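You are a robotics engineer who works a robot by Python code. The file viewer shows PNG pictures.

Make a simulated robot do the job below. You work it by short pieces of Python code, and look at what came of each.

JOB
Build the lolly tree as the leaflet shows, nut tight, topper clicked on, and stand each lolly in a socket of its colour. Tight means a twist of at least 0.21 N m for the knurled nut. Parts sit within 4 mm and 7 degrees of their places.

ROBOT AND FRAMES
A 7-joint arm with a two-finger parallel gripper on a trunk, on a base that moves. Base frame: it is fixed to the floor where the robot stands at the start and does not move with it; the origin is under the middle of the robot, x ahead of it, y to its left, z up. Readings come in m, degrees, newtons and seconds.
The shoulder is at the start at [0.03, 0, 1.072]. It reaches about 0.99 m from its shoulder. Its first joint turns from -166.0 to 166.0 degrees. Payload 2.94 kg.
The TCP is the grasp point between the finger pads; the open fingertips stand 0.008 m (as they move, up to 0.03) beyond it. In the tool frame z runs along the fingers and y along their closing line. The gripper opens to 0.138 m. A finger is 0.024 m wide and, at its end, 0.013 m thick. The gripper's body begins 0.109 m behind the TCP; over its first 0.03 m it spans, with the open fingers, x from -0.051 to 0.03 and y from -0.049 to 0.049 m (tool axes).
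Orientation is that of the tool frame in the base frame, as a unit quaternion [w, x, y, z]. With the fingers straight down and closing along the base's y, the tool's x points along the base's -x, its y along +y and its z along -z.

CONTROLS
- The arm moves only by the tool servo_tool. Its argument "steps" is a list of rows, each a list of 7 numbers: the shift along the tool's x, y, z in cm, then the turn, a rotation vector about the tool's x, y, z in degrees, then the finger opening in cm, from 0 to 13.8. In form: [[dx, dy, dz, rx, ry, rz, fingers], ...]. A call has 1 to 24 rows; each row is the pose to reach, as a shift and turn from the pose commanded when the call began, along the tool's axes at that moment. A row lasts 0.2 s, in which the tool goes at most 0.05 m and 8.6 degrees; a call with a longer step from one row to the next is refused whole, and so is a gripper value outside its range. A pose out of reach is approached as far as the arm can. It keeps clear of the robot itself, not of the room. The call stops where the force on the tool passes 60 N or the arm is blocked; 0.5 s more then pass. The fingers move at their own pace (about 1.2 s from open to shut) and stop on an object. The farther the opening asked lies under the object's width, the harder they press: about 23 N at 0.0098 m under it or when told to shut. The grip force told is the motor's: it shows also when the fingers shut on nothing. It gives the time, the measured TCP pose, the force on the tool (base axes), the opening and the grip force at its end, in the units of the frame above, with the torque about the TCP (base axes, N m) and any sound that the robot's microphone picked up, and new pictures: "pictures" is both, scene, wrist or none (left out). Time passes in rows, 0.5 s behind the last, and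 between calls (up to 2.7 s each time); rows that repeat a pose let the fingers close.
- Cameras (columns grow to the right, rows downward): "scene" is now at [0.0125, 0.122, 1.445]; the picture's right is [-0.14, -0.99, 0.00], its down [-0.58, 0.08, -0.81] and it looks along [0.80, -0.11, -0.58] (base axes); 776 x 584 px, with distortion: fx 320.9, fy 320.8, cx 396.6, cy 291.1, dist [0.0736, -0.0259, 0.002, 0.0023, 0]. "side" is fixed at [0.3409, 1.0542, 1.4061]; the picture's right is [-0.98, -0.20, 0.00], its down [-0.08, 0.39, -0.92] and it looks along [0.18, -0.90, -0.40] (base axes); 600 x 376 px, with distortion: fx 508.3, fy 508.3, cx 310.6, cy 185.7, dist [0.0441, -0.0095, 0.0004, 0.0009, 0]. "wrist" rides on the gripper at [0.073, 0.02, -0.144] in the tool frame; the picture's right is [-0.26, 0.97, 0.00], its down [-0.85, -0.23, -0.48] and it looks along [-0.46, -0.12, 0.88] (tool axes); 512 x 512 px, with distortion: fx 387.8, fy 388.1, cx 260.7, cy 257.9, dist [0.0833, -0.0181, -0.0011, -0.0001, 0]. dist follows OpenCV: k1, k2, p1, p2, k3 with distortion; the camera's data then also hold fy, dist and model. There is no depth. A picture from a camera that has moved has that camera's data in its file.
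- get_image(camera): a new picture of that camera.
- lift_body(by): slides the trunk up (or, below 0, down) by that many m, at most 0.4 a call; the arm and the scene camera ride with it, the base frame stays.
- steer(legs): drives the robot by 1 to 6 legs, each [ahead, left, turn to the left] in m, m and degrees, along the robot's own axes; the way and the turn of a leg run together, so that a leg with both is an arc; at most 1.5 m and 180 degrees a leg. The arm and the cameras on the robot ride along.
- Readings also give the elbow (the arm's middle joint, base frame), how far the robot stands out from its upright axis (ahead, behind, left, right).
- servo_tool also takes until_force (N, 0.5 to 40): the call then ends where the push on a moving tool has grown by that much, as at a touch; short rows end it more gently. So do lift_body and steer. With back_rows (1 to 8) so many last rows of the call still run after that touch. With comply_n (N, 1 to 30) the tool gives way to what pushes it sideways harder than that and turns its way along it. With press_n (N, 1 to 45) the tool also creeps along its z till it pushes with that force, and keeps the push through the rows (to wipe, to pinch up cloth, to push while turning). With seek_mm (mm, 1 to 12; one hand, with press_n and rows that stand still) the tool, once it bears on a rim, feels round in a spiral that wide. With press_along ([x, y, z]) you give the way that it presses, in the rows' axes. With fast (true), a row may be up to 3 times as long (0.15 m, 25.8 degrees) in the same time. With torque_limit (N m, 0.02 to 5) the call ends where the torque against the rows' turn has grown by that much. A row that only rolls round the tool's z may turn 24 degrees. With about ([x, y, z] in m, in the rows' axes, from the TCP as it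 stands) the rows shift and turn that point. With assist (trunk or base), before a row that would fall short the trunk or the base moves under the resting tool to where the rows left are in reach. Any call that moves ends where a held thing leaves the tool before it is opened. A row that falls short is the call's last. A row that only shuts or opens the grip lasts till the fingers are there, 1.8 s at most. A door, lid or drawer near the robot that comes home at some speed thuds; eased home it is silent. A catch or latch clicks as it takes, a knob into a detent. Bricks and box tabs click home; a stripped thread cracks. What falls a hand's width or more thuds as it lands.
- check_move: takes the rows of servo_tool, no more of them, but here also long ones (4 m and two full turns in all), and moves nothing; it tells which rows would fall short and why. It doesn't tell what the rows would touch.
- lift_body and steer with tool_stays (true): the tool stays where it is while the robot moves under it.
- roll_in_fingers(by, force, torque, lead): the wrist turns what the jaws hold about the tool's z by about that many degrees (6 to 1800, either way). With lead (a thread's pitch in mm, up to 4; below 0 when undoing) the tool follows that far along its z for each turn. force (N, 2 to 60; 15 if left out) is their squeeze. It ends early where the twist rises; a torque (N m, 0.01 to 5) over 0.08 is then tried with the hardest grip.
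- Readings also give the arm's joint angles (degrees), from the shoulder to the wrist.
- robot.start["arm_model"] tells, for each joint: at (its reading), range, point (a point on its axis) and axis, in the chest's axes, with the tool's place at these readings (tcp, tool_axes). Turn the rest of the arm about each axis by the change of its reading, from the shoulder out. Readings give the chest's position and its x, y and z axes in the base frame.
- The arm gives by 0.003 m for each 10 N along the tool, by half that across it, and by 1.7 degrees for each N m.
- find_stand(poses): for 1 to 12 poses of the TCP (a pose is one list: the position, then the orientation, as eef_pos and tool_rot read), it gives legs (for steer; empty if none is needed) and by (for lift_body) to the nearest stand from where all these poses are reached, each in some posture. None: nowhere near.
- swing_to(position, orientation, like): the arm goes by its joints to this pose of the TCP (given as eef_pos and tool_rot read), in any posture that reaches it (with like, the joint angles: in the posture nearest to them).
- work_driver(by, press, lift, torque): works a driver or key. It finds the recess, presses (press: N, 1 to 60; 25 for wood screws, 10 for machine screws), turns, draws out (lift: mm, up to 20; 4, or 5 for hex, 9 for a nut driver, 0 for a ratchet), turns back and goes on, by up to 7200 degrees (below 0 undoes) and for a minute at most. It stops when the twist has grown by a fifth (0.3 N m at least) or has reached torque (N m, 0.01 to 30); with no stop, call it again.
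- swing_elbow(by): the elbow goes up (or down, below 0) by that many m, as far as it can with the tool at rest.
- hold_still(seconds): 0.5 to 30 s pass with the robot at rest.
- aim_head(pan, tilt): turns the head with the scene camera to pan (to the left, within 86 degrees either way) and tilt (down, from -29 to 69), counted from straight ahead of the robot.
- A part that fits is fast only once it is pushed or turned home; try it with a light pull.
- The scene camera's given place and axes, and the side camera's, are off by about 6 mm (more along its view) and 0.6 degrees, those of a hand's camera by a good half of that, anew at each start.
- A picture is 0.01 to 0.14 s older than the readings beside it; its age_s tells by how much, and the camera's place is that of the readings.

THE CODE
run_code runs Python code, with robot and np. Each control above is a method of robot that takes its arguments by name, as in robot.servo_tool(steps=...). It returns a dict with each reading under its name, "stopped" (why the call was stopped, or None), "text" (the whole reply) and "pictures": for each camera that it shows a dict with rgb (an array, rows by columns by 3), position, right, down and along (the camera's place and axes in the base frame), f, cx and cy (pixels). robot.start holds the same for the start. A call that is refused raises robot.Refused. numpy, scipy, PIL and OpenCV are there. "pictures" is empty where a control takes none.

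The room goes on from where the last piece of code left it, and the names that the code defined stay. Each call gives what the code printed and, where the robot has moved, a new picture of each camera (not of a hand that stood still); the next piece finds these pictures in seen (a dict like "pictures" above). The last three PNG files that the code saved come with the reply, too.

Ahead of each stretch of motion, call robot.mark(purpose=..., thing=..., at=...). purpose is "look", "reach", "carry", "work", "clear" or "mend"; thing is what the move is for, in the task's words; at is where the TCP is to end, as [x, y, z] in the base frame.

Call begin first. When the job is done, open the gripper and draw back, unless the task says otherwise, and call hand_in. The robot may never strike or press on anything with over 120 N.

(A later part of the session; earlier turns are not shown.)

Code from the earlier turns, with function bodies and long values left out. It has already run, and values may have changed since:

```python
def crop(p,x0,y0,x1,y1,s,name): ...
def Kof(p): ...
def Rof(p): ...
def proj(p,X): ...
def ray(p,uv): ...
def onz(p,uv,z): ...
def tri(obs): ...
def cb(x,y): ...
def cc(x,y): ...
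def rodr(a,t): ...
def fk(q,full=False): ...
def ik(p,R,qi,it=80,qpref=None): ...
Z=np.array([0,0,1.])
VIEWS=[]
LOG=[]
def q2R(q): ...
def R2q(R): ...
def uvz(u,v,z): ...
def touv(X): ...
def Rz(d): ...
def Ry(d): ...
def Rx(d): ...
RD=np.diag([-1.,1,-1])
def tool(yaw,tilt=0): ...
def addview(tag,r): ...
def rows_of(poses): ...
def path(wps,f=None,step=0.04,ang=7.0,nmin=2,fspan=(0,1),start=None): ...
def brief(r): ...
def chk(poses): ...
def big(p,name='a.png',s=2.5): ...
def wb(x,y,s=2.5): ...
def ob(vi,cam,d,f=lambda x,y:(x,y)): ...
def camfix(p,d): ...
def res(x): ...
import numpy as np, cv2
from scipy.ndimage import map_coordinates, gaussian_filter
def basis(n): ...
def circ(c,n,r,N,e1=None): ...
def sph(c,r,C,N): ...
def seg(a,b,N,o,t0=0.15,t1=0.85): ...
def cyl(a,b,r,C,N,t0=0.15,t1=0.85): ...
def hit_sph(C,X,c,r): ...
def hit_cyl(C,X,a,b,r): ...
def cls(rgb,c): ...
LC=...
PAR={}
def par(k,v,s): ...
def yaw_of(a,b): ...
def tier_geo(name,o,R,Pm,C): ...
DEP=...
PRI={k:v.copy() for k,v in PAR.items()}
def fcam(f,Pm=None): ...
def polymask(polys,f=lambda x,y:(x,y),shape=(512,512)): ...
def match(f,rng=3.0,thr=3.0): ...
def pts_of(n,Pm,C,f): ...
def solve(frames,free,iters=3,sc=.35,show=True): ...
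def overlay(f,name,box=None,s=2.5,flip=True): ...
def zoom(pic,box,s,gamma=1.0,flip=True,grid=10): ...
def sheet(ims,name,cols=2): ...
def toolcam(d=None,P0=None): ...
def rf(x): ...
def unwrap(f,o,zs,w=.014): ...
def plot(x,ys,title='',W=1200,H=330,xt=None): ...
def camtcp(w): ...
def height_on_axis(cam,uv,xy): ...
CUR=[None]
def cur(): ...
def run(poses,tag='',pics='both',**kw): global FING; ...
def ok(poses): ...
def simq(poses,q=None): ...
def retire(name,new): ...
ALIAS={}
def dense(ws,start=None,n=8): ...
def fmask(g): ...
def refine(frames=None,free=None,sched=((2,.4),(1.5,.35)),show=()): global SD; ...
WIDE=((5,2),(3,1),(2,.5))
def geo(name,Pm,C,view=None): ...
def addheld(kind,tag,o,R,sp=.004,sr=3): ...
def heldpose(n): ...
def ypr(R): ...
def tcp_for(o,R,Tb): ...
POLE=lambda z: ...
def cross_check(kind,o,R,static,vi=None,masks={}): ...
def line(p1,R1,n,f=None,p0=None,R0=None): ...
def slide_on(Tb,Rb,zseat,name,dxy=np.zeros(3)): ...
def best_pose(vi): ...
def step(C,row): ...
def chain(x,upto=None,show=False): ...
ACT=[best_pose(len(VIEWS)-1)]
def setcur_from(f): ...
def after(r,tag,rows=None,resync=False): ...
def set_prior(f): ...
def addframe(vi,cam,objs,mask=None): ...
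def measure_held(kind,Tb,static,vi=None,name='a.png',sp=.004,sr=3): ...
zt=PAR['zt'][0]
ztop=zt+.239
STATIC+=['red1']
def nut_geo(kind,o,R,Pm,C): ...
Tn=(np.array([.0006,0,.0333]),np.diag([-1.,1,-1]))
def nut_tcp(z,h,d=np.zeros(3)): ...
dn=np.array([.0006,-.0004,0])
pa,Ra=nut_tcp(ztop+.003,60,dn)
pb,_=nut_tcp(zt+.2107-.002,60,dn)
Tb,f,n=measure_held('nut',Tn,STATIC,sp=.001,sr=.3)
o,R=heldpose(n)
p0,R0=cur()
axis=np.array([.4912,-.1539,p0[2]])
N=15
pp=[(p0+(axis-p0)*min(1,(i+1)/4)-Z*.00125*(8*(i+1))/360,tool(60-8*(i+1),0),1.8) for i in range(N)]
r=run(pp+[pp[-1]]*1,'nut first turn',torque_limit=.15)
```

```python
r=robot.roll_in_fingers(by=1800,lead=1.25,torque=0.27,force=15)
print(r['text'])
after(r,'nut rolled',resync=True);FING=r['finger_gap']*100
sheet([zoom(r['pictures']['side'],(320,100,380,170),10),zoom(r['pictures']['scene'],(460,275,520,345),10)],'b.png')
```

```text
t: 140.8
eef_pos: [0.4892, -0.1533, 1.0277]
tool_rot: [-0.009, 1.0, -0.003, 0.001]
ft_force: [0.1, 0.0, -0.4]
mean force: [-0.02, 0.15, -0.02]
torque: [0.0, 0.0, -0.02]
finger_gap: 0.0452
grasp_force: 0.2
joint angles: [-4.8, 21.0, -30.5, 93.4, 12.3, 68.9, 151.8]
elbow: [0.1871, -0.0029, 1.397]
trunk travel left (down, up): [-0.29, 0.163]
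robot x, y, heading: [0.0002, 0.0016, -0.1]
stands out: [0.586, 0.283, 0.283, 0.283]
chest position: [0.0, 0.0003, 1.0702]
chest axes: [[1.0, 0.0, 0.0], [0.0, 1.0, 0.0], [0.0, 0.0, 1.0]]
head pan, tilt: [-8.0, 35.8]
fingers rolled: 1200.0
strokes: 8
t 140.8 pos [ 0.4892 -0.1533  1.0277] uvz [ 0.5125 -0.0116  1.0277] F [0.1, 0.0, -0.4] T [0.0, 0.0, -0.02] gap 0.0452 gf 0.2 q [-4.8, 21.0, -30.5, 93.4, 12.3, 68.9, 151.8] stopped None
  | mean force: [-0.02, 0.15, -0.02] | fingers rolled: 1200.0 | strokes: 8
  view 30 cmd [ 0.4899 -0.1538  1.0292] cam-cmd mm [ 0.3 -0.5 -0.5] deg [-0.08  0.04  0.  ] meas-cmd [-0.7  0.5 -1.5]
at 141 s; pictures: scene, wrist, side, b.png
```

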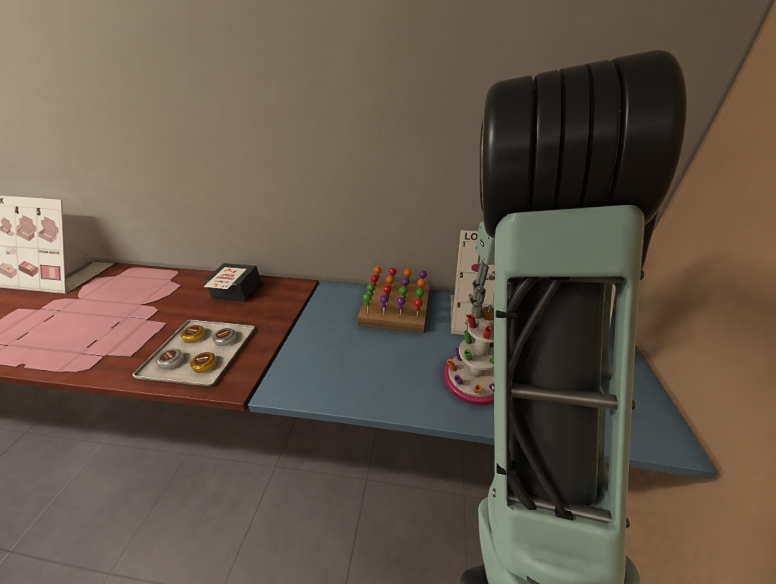

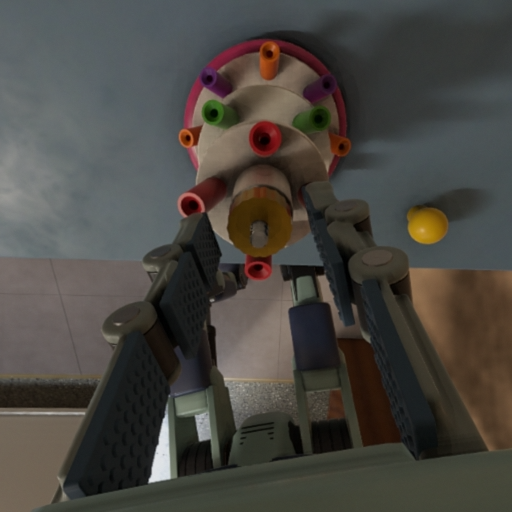

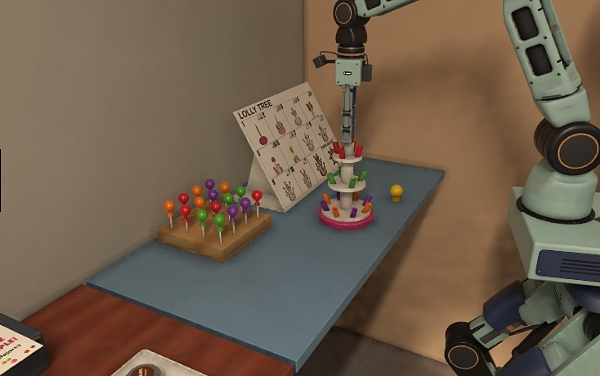

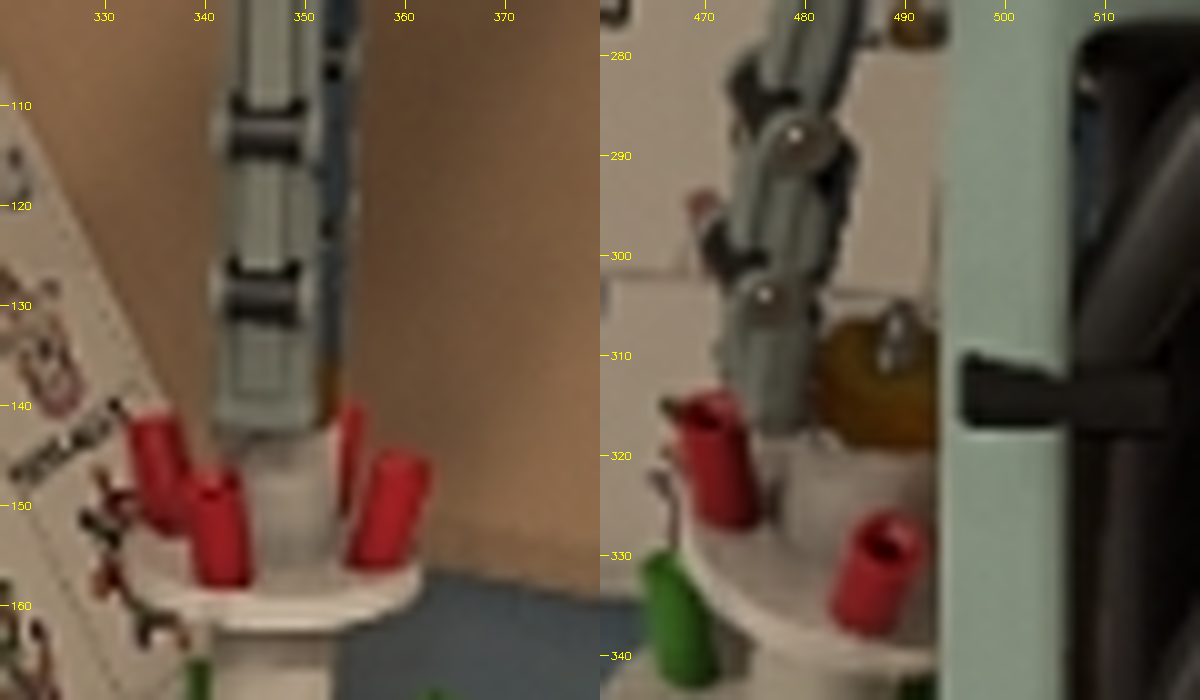

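```python
p0,R0=cur()
Tq=(R0.T@(POLE(zt+.2125)-p0),np.diag([-1.,1,-1]))
Tb,f,n=measure_held('nut',Tq,STATIC,sp=.001,sr=.1)
o,R=heldpose(n);print('nut over hub top mm',(o-POLE(zt+.2107))*1000)
overlay(f,'a.png',(190,150,330,290),8)
r=robot.roll_in_fingers(by=900,lead=1.25,torque=0.27,force=15)
print(r['text'])
after(r,'nut rolled 2',resync=True);FING=r['finger_gap']*100
sheet([zoom(r['pictures']['side'],(320,100,380,170),10),zoom(r['pictures']['scene'],(460,275,520,345),10)],'b.png')
```

```text
n 358 median|r| 0.255 >1px 0.056
 act-cmd [ 0.12  0.38 -0.6 ] held at [ 0.4912 -0.153   0.9945] ypr [179.66   0.05  -0.9 ] in hand [ 1.   0.  34.1] 
 moved in hand mm [-0.02 -0.17 -0.57] deg [ 0.06 -0.14  0.05]
nut over hub top mm [0.1686 0.4673 1.7813]
t: 199.9
eef_pos: [0.4894, -0.153, 1.0272]
tool_rot: [-0.003, 0.981, 0.196, 0.009]
ft_force: [0.1, -0.1, -0.1]
mean force: [-0.04, 0.05, 0.14]
torque: [0.01, -0.01, 0.02]
finger_gap: 0.0452
grasp_force: 0.1
joint angles: [-13.3, 22.6, -41.7, 94.3, 16.9, 68.7, 125.2]
elbow: [0.1948, 0.014, 1.3918]
trunk travel left (down, up): [-0.29, 0.163]
robot x, y, heading: [0.0002, 0.0016, -0.1]
stands out: [0.584, 0.283, 0.283, 0.283]
chest position: [0.0, 0.0003, 1.0699]
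chest axes: [[1.0, 0.0, 0.0], [0.0, 1.0, 0.0], [0.0, 0.0, 1.0]]
head pan, tilt: [-8.0, 35.8]
fingers rolled: 516.0
strokes: 7
t 199.9 pos [ 0.4894 -0.153   1.0272] uvz [ 0.5126 -0.0113  1.0272] F [0.1, -0.1, -0.1] T [0.01, -0.01, 0.02] gap 0.0452 gf 0.1 q [-13.3, 22.6, -41.7, 94.3, 16.9, 68.7, 125.2] stopped None
  | mean force: [-0.04, 0.05, 0.14] | fingers rolled: 516.0 | strokes: 7
  view 31 cmd [ 0.4896 -0.1528  1.0284] cam-cmd mm [-0.1  0.1 -0.8] deg [-0.04  0.02 -0.02] meas-cmd [-0.2 -0.2 -1.2]
at 200 s; pictures: scene, wrist, side, a.png, b.png
```

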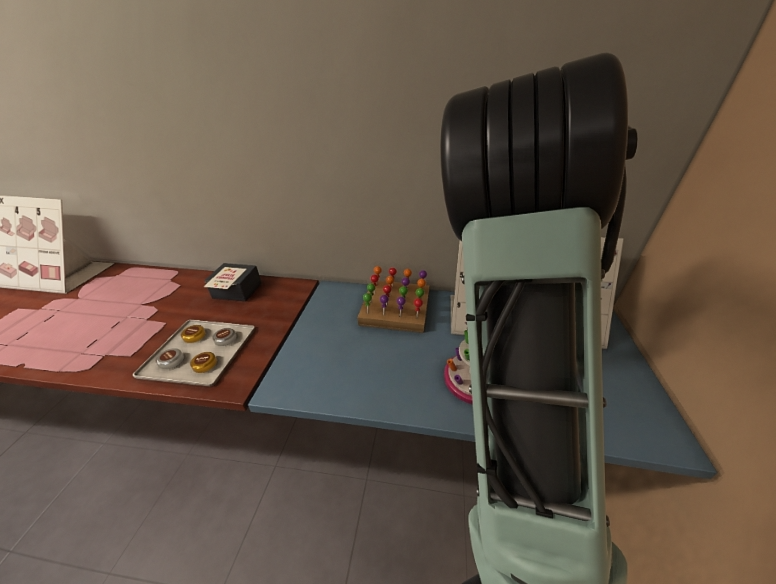

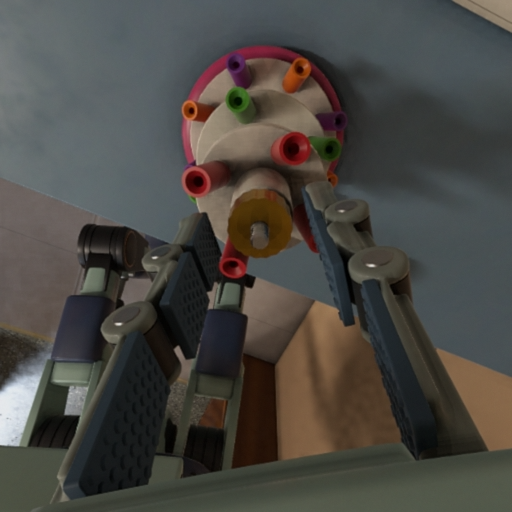

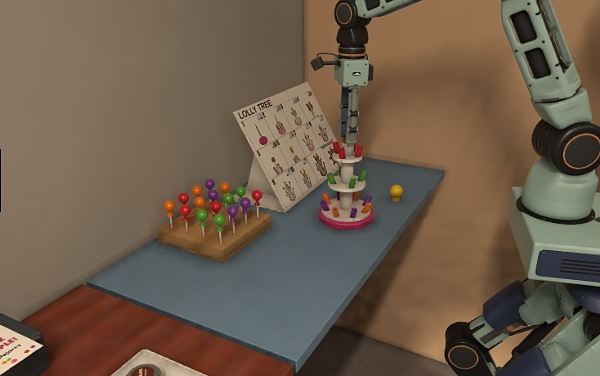

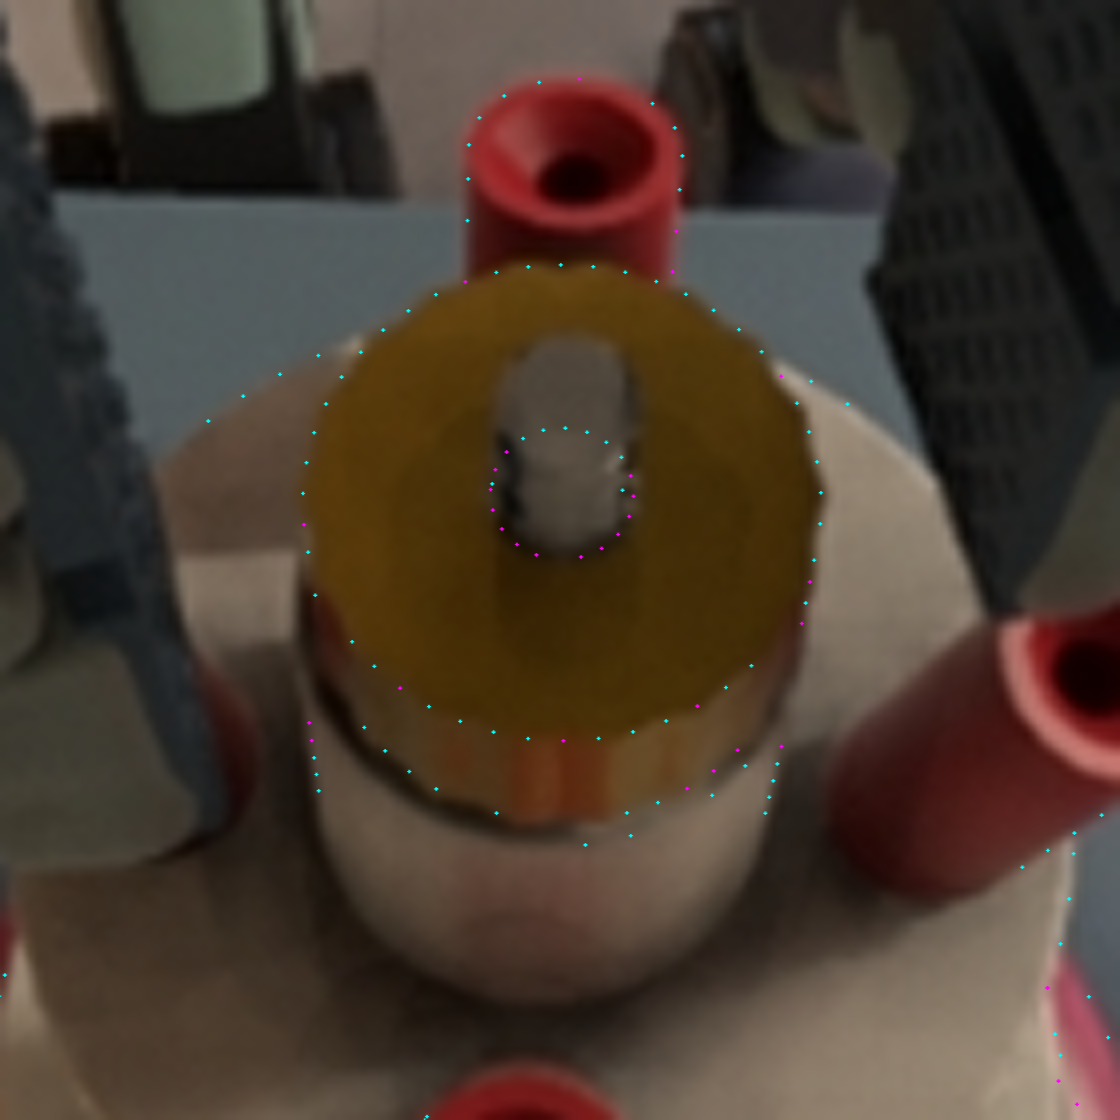

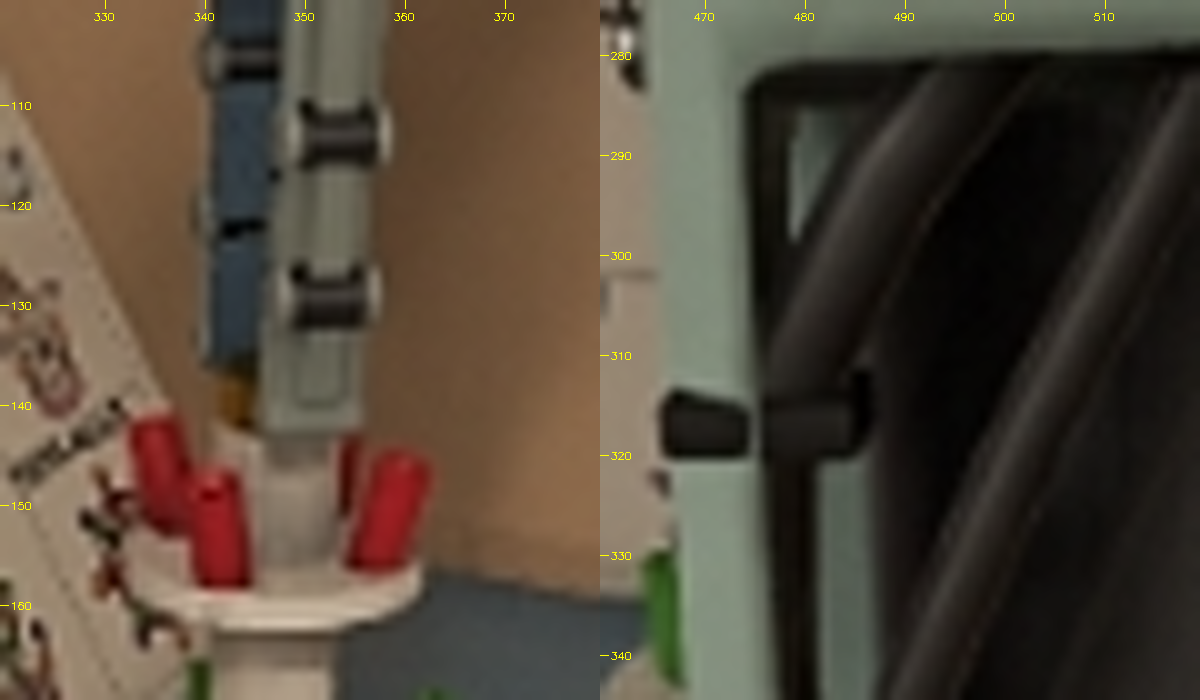

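```python
vi=len(VIEWS)-1
def tree_objs(tag,src=('base','big1','green1','red1'),dyaw=0):
    out=[]
    for s_,k in zip(src,('base','big','green','red')):
        n=k+tag;par(n,PAR[s_],[.003,.003,.1] if k=='base' else [.003,.003,.002,.1]);PAR[n][-1]+=dyaw;PRI[n]=PAR[n].copy();ALIAS[n]=k;DEP[n]=[n]+DEP[k][1:];out.append(n)
    return out
tr=tree_objs('@31')
fw=addframe(vi,'wrist',tr+['top'],fmask(.0452));fs=addframe(vi,'side',tr+['top']+list(LC))
nn=addheld('nut',vi,POLE(zt+.2115),np.eye(3),.0015,.1);fw['objs'].append(nn)
refine([fw,fs],tr+[nn,fw['key']],WIDE+((1.5,.35),),show=tr+[nn])
print([np.degrees(PAR[k][-1]).round(2) for k in tr]);print('nut over red top',heldpose(nn)[0][2]-(zt+PAR['red@31'][2]+PAR['red_d'][3]))
overlay(fw,'a.png',(160,30,360,290),4.5)
sheet([zoom(VIEWS[i]['pics']['side'],(310,125,385,235),6) for i in (28,30,31)],'b.png',3)
sheet([zoom(VIEWS[i]['pics']['wrist'],(215,170,305,270),6,.7) for i in (29,30,31)],'c.png',3)
```

```text
n 1177 median|r| 0.204 >1px 0.054
base@31 [ 491.01 -153.88 -282.4 ] +- [ 0.21  0.37 61.69]
big@31 [ 491.26 -154.23   19.69 -329.84] +- [0.13 0.38 0.26 1.81]
green@31 [ 490.48 -153.84   94.78 -335.38] +- [0.13 0.36 0.26 2.72]
red@31 [ 491.26 -153.92  169.75 -326.67] +- [0.14 0.35 0.22 2.35]
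nut#31 [ 491.2  -153.35  993.87   -0.22    0.07   -0.  ] +- [0.23 0.35 0.49 1.72 1.71 1.75]
[np.float64(-16.18), np.float64(-18.9), np.float64(-19.22), np.float64(-18.72)]
nut over red top 0.0007110643988417209
at 200 s; pictures: a.png, b.png, c.png
```

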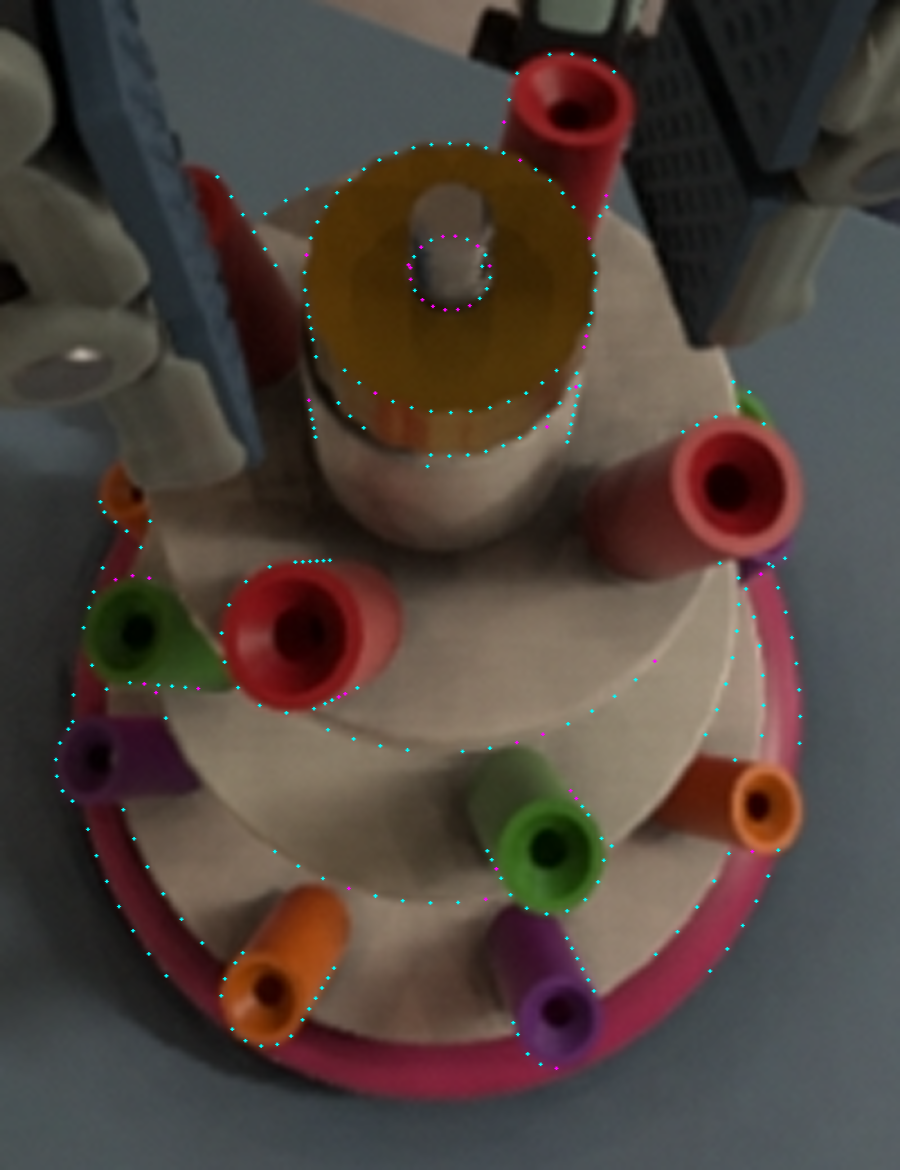

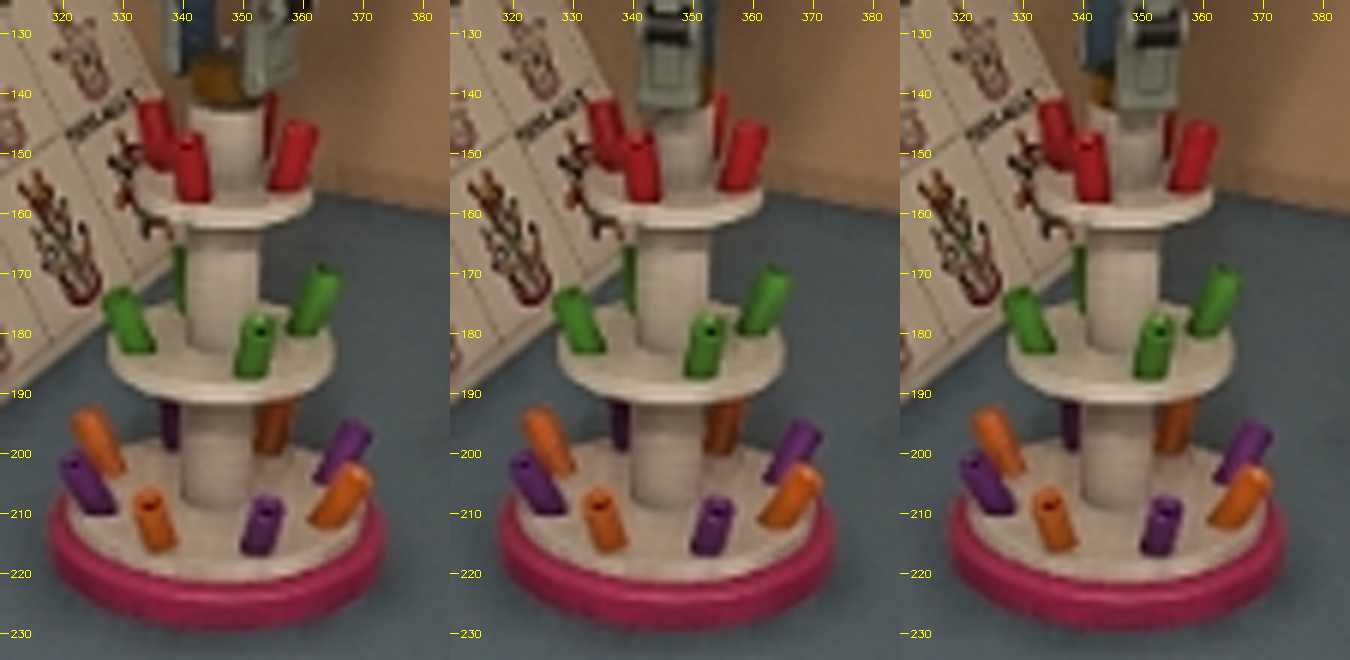

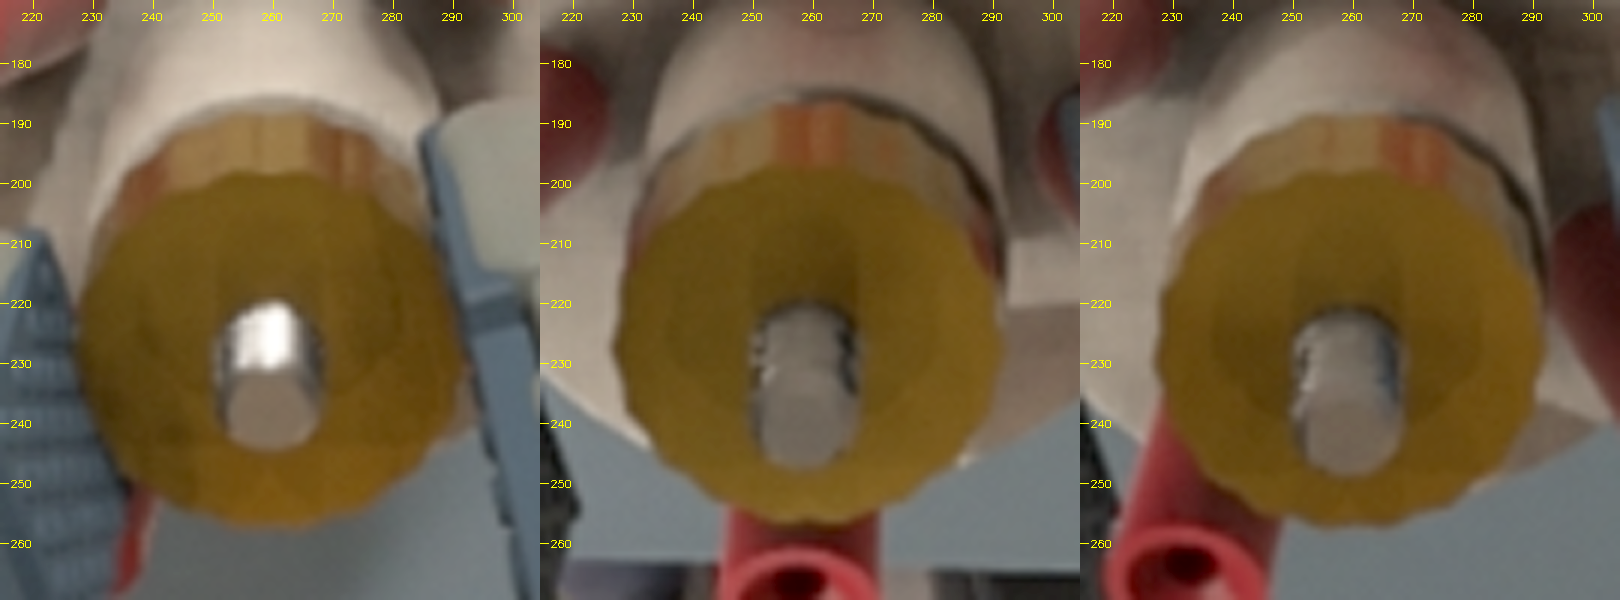

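```python
setcur_from(fw);pa,Ra=ACT[0];CUR[0]=(pa,cur()[1]);p0,R0=cur();print('act',pa,ypr(Ra@RD.T))
h0=ypr(R0@RD.T)[0]
axis=np.array([.4912,-.1536,min(p0[2],zt+.2112+.0335)])
robot.mark(purpose='work',thing='nut',at=list(axis))
R1=tool(h0,0)
r=run([(axis,R1,3.8),(axis,R1,1.5)],'regrip nut')
pp=[(axis,tool(h0-2*(i+1),0),1.5) for i in range(16)]
r=run(pp,'nut twist',torque_limit=.3)
print(r['text'])
```

```text
act [ 0.4903 -0.1537  1.0278] [-157.41    1.08    0.04]
t 200.6 pos [ 0.4917 -0.1522  1.0256] uvz [ 0.5146 -0.0099  1.0256] F [-1.3, 1.5, 0.4] T [-0.02, -0.02, -0.04] gap 0.0301 gf 22.6 q [-13.3, 23.6, -41.6, 93.2, 16.5, 69.8, 125.6] stopped None
  | joints allow a turn about the tool's z of: [80.0, -320.0]
  view 32 cmd [ 0.4912 -0.1536  1.0267] cam-cmd mm [ 0.5  0.7 -0.1] deg [0.14 0.13 0.11] meas-cmd [ 0.5  1.4 -1.1]
t 206.8 pos [ 0.4919 -0.1524  1.0257] uvz [ 0.5149 -0.01    1.0257] F [-0.7, -0.3, -0.4] T [0.01, -0.01, 0.23] gap 0.0301 gf 22.7 q [-17.8, 25.1, -48.0, 93.5, 19.7, 70.1, 154.4] stopped None
  | joints allow a turn about the tool's z of: [50.0, -350.0]
  view 33 cmd [ 0.4912 -0.1536  1.0267] cam-cmd mm [ 0.4  0.4 -0.3] deg [ 0.03 -0.04  0.82] meas-cmd [ 0.7  1.2 -1. ]
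t: 206.8
eef_pos: [0.4919, -0.1524, 1.0257]
tool_rot: [0.0, 0.997, -0.076, 0.001]
ft_force: [-0.7, -0.3, -0.4]
torque: [0.01, -0.01, 0.23]
finger_gap: 0.0301
grasp_force: 22.7
joint angles: [-17.8, 25.1, -48.0, 93.5, 19.7, 70.1, 154.4]
elbow: [0.203, 0.0309, 1.386]
joints allow a turn about the tool's z of: [50.0, -350.0]
trunk travel left (down, up): [-0.29, 0.163]
robot x, y, heading: [0.0002, 0.0016, -0.1]
stands out: [0.584, 0.283, 0.283, 0.283]
chest position: [0.0, 0.0003, 1.0699]
chest axes: [[1.0, 0.0, 0.0], [0.0, 1.0, 0.0], [0.0, 0.0, 1.0]]
head pan, tilt: [-8.0, 35.8]
at 207 s; pictures: scene, wrist, side
```

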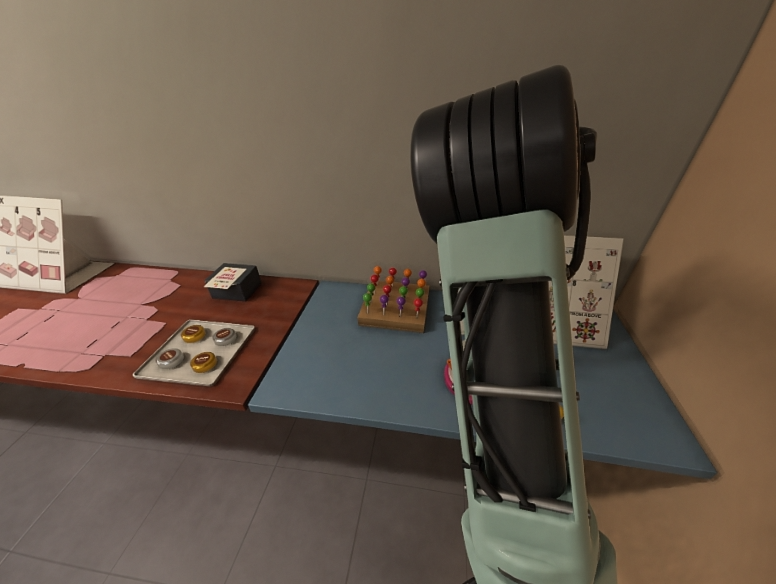

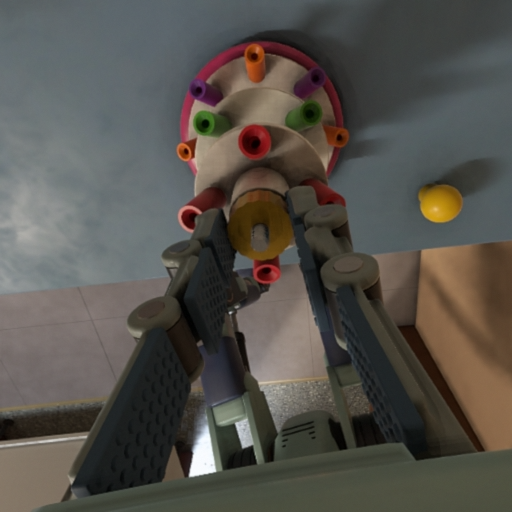

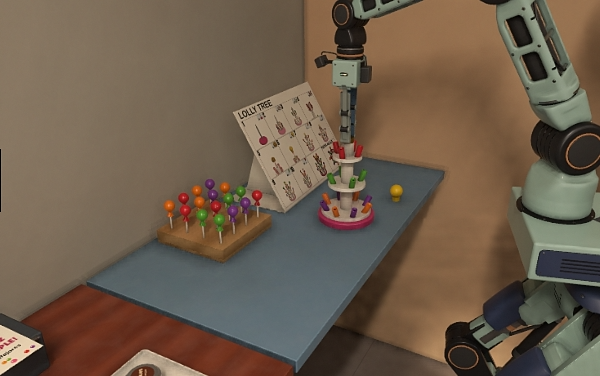

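```python
sheet([zoom(VIEWS[i]['pics']['wrist'],(215,170,305,270),7,.6) for i in (32,33)],'a.png',2)
sheet([zoom(VIEWS[i]['pics']['side'],(310,125,385,235),6) for i in (31,32,33)],'b.png',3)
vi=33;tr=tree_objs('@33',tr)
fw=addframe(vi,'wrist',tr+['top'],fmask(.03));fs=addframe(vi,'side',tr+['top']+list(LC))
nn=addheld('nut',vi,POLE(zt+.2115),np.eye(3),.0015,.1);fw['objs'].append(nn)
refine([fw,fs],tr+[nn,fw['key']],WIDE+((1.5,.35),),show=tr+[nn])
print([np.degrees(PAR[k][-1]).round(2) for k in tr]);print('nut over red top',heldpose(nn)[0][2]-(zt+PAR['red@33'][2]+PAR['red_d'][3]))
def lobes(vi):
    w=VIEWS[vi]['pics']['wrist'];tc=toolcam();th=np.radians(np.arange(0,360,1.));rr=np.arange(.0130,.0170,.0001);c=np.array([.0008,0,.0333-.014])
    X=c+np.stack([np.cos(th)[:,None]*rr,np.sin(th)[:,None]*rr,0*th[:,None]*rr],-1);uv=proj(tc,X.reshape(-1,3)).reshape(360,-1,2)
    return np.stack([map_coordinates(w['rgb'][...,k].astype(float),[uv[...,1],uv[...,0]],order=3) for k in range(3)],-1).transpose(1,0,2)
sheet([cv2.resize((255*(np.clip(lobes(i),0,255)/255)**.6).astype(np.uint8),None,fx=4,fy=5,interpolation=cv2.INTER_CUBIC) for i in (27,29,32,33)],'c.png',1)
```

```text
n 1216 median|r| 0.191 >1px 0.054
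base@33 [ 490.83 -154.31 -257.35] +- [ 0.21  0.21 40.59]
big@33 [ 491.15 -154.78   19.44 -330.98] +- [0.11 0.2  0.21 1.46]
green@33 [ 490.61 -154.59   94.48 -334.  ] +- [0.11 0.21 0.23 2.45]
red@33 [ 491.33 -154.71  169.32 -333.68] +- [0.13 0.22 0.18 1.92]
nut#33 [ 491.39 -154.26  993.65   -0.08    0.12    0.  ] +- [0.25 0.25 0.54 1.73 1.72 1.75]
[np.float64(-14.75), np.float64(-18.96), np.float64(-19.14), np.float64(-19.12)]
nut over red top 0.0009141441201262479
at 207 s; pictures: a.png, b.png, c.png
```

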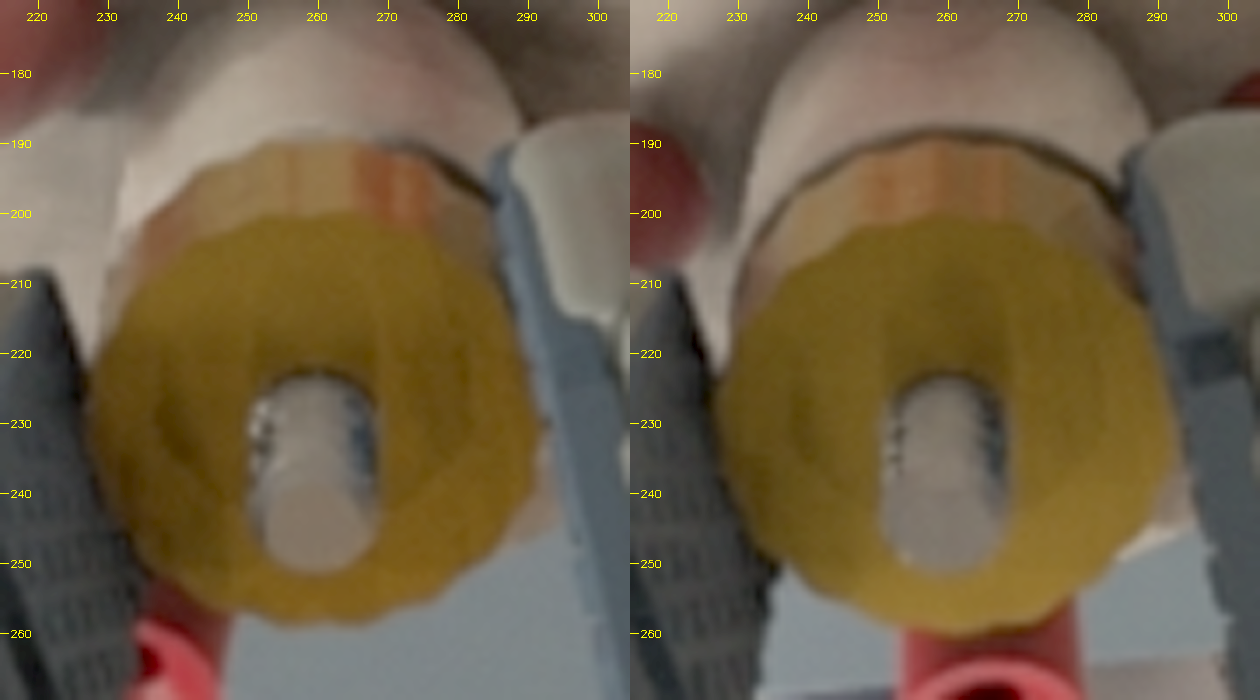

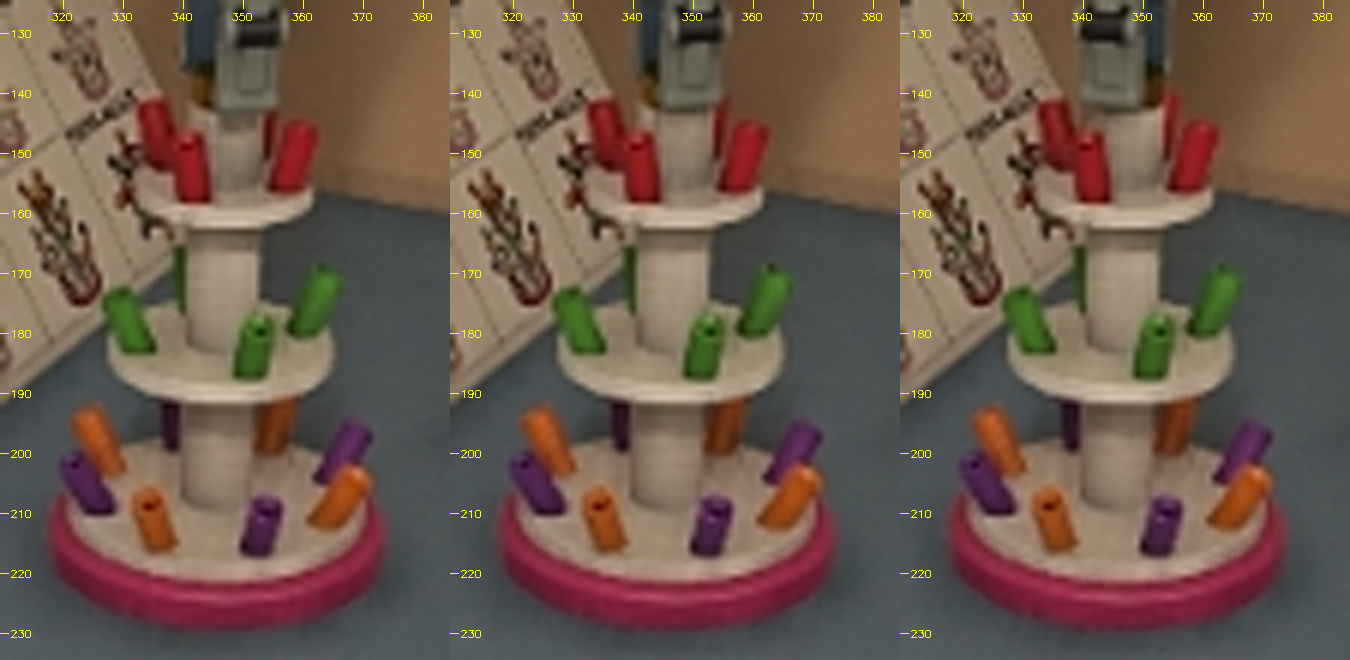

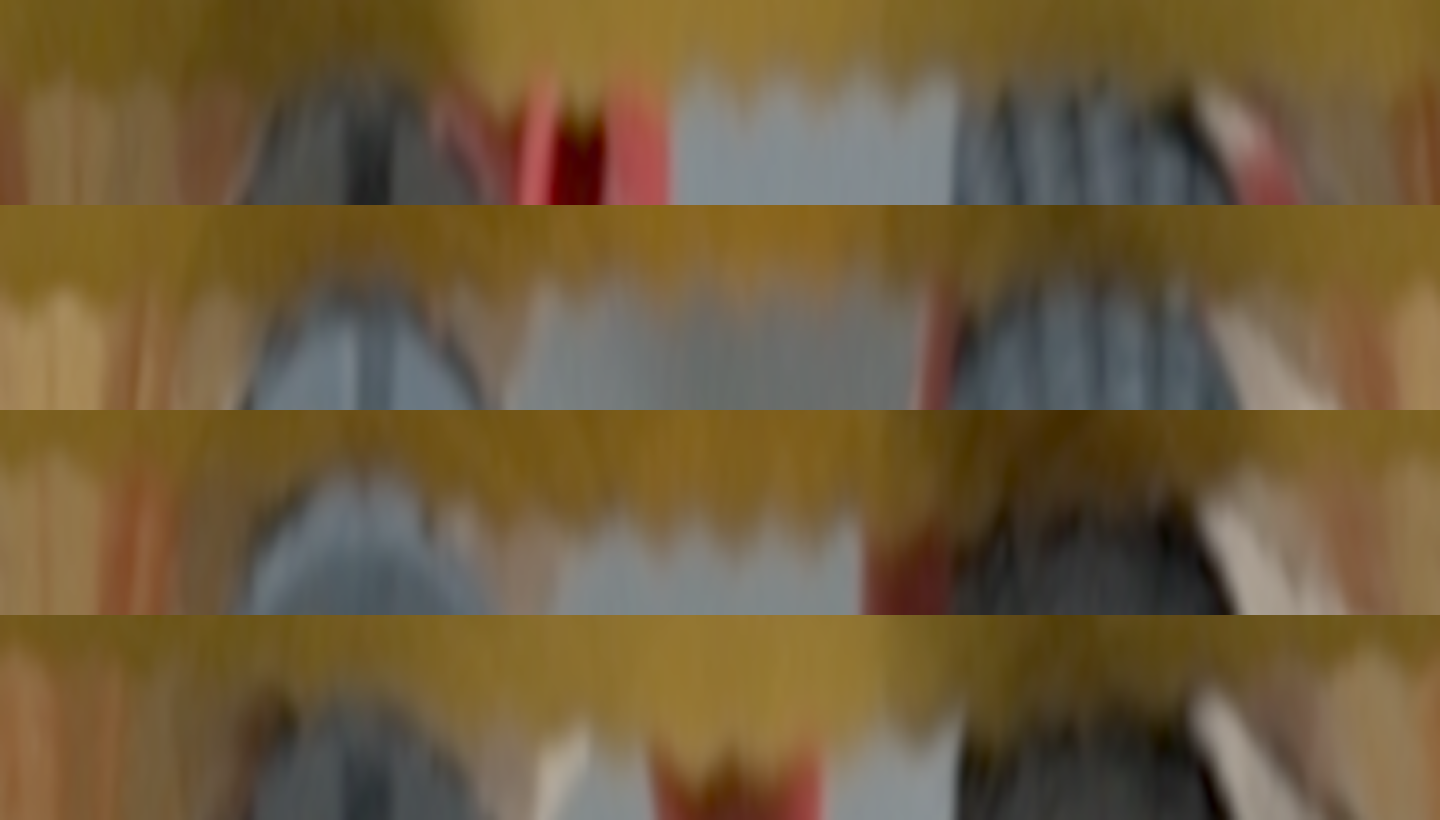

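```python
for i in range(4):
    r=robot.hold_still(seconds=.5);print(r['t'],r['torque'],r['ft_force'],r.get('mean force'),r['grasp_force'],r['tool_rot'])
print(r['text'])
print('no-load z torques so far',[l['torque'][2] for l in LOG[:-1]])
```

```text
207.3 [0.02, 0.04, 0.15] [0.3, 1.1, -0.6] [0.33, 0.49, -0.03] 23.4 [-0.001, 0.997, -0.077, 0.001]
207.8 [0.12, -0.06, 0.19] [0.2, 0.2, 0.4] [-0.18, 0.24, 0.03] 23.1 [-0.001, 0.997, -0.078, 0.001]
208.3 [0.01, 0.05, 0.05] [-0.4, -0.4, 0.4] [0.47, 0.28, 0.45] 23.0 [-0.001, 0.997, -0.078, 0.001]
208.8 [-0.06, 0.0, 0.19] [0.5, 0.2, 0.0] [0.27, -0.03, 0.12] 23.1 [-0.001, 0.997, -0.078, 0.001]
t: 208.8
eef_pos: [0.4918, -0.1525, 1.0257]
tool_rot: [-0.001, 0.997, -0.078, 0.001]
ft_force: [0.5, 0.2, 0.0]
mean force: [0.27, -0.03, 0.12]
torque: [-0.06, 0.0, 0.19]
finger_gap: 0.0301
grasp_force: 23.1
joint angles: [-17.8, 25.2, -48.1, 93.5, 19.8, 70.2, 154.7]
elbow: [0.203, 0.0309, 1.386]
trunk travel left (down, up): [-0.29, 0.163]
robot x, y, heading: [0.0002, 0.0016, -0.1]
stands out: [0.584, 0.283, 0.283, 0.283]
chest position: [0.0, 0.0003, 1.0699]
chest axes: [[1.0, 0.0, 0.0], [0.0, 1.0, 0.0], [0.0, 0.0, 1.0]]
head pan, tilt: [-8.0, 35.8]
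no-load z torques so far [0.01, -0.03, -0.05, -0.01, -0.03, 0.02, 0.01, 0.02, -0.02, 0.01, 0.01, 0.02, 0.03, -0.01, -0.03, 0.01, 0.01, 0.04, 0.01, 0.01, -0.09, 0.0, -0.03, -0.01, -0.01, 0.03, 0.01, 0.03, 0.02, -0.02, 0.02, -0.04]
at 209 s; pictures: scene, wrist, side
```

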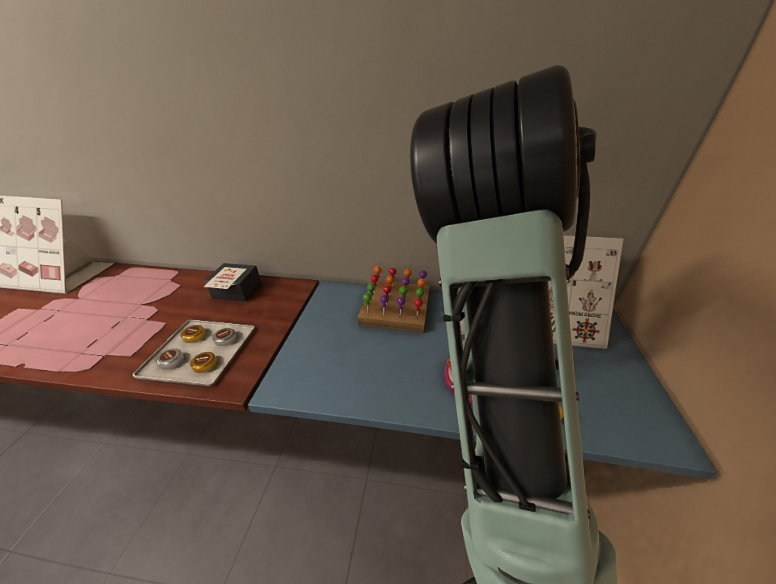

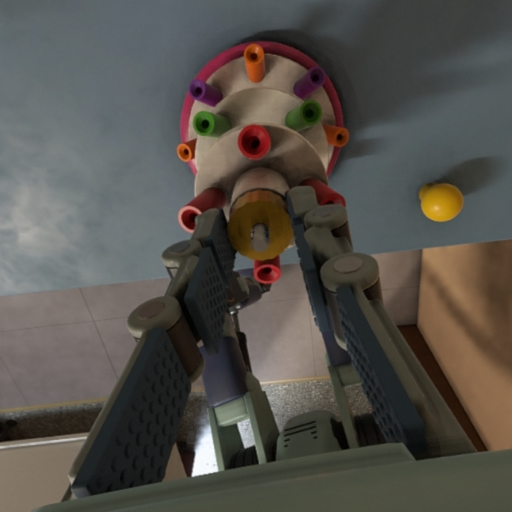

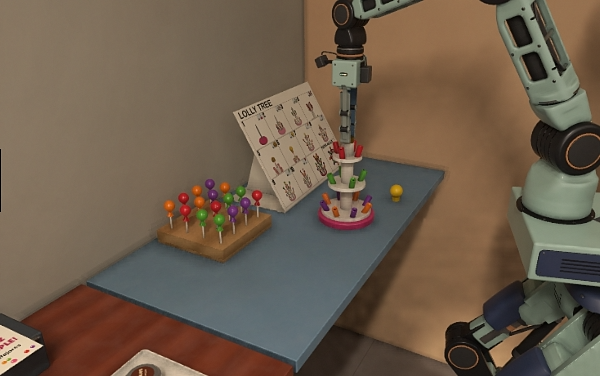

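```python
p0,R0=cur();h0=ypr(R0@RD.T)[0]
robot.mark(purpose='work',thing='nut',at=list(p0))
pp=[(p0,R0,3.9)]+[(p0,tool(h0+a,0),3.9) for a in(14,36,58,80,90)]+[(p0,tool(h0+90,0),3.9),(p0,tool(h0+90,0),0.)]
r=run(pp,'regrip nut 2')
h1=h0+90
pp=[(p0,tool(h1-2.5*(i+1),0),0.) for i in range(14)]
r=run(pp,'nut twist 2',torque_limit=.24)
print(r['text'])
sheet([cv2.resize((255*(np.clip(lobes(i),0,255)/255)**.6).astype(np.uint8),None,fx=4,fy=5,interpolation=cv2.INTER_CUBIC) for i in (-2,-1)],'c.png',1)
print([ypr(camtcp(VIEWS[i]['pics']['wrist'])[1]@RD.T) for i in(-2,-1)])
```

```text
t 211.2 pos [ 0.49   -0.1527  1.0257] uvz [ 0.5131 -0.0108  1.0257] F [-2.4, 0.3, 0.1] T [-0.05, -0.12, 0.12] gap 0.0301 gf 23.2 q [-5.1, 21.1, -30.0, 93.4, 11.0, 68.6, 71.8] stopped None
  | mean force: [-0.53, -0.07, 0.04] | joints allow a turn about the tool's z of: [140.0, -260.0]
  view 34 cmd [ 0.4912 -0.1536  1.0267] cam-cmd mm [0.3 0.5 0.4] deg [-0.14  0.13  0.34] meas-cmd [-1.2  0.9 -1. ]
t 217.0 pos [ 0.4899 -0.153   1.0252] uvz [ 0.5131 -0.0111  1.0252] F [-2.3, 1.0, -0.3] T [-0.02, 0.03, 0.21] gap 0.0301 gf 22.7 q [-9.2, 22.4, -36.1, 93.2, 14.1, 69.3, 103.9] stopped None
  | joints allow a turn about the tool's z of: [100.0, -290.0]
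  view 35 cmd [ 0.4912 -0.1536  1.0267] cam-cmd mm [-0.7  0.1 -0.1] deg [0.28 0.18 0.63] meas-cmd [-1.3  0.6 -1.5]
t: 217.0
eef_pos: [0.4899, -0.153, 1.0252]
tool_rot: [-0.004, 0.92, 0.392, 0.0]
ft_force: [-2.3, 1.0, -0.3]
torque: [-0.02, 0.03, 0.21]
finger_gap: 0.0301
grasp_force: 22.7
joint angles: [-9.2, 22.4, -36.1, 93.2, 14.1, 69.3, 103.9]
elbow: [0.1958, 0.004, 1.3896]
joints allow a turn about the tool's z of: [100.0, -290.0]
trunk travel left (down, up): [-0.29, 0.163]
robot x, y, heading: [0.0002, 0.0016, -0.1]
stands out: [0.578, 0.283, 0.283, 0.283]
chest position: [-0.0003, 0.0004, 1.0699]
chest axes: [[1.0, 0.0, 0.0003], [0.0, 1.0, -0.0001], [-0.0003, 0.0001, 1.0]]
head pan, tilt: [-8.0, 35.8]
[array([-99.08,  -0.16,  -0.1 ]), array([-133.79,    0.08,   -0.32])]
at 217 s; pictures: scene, wrist, side, c.png
```

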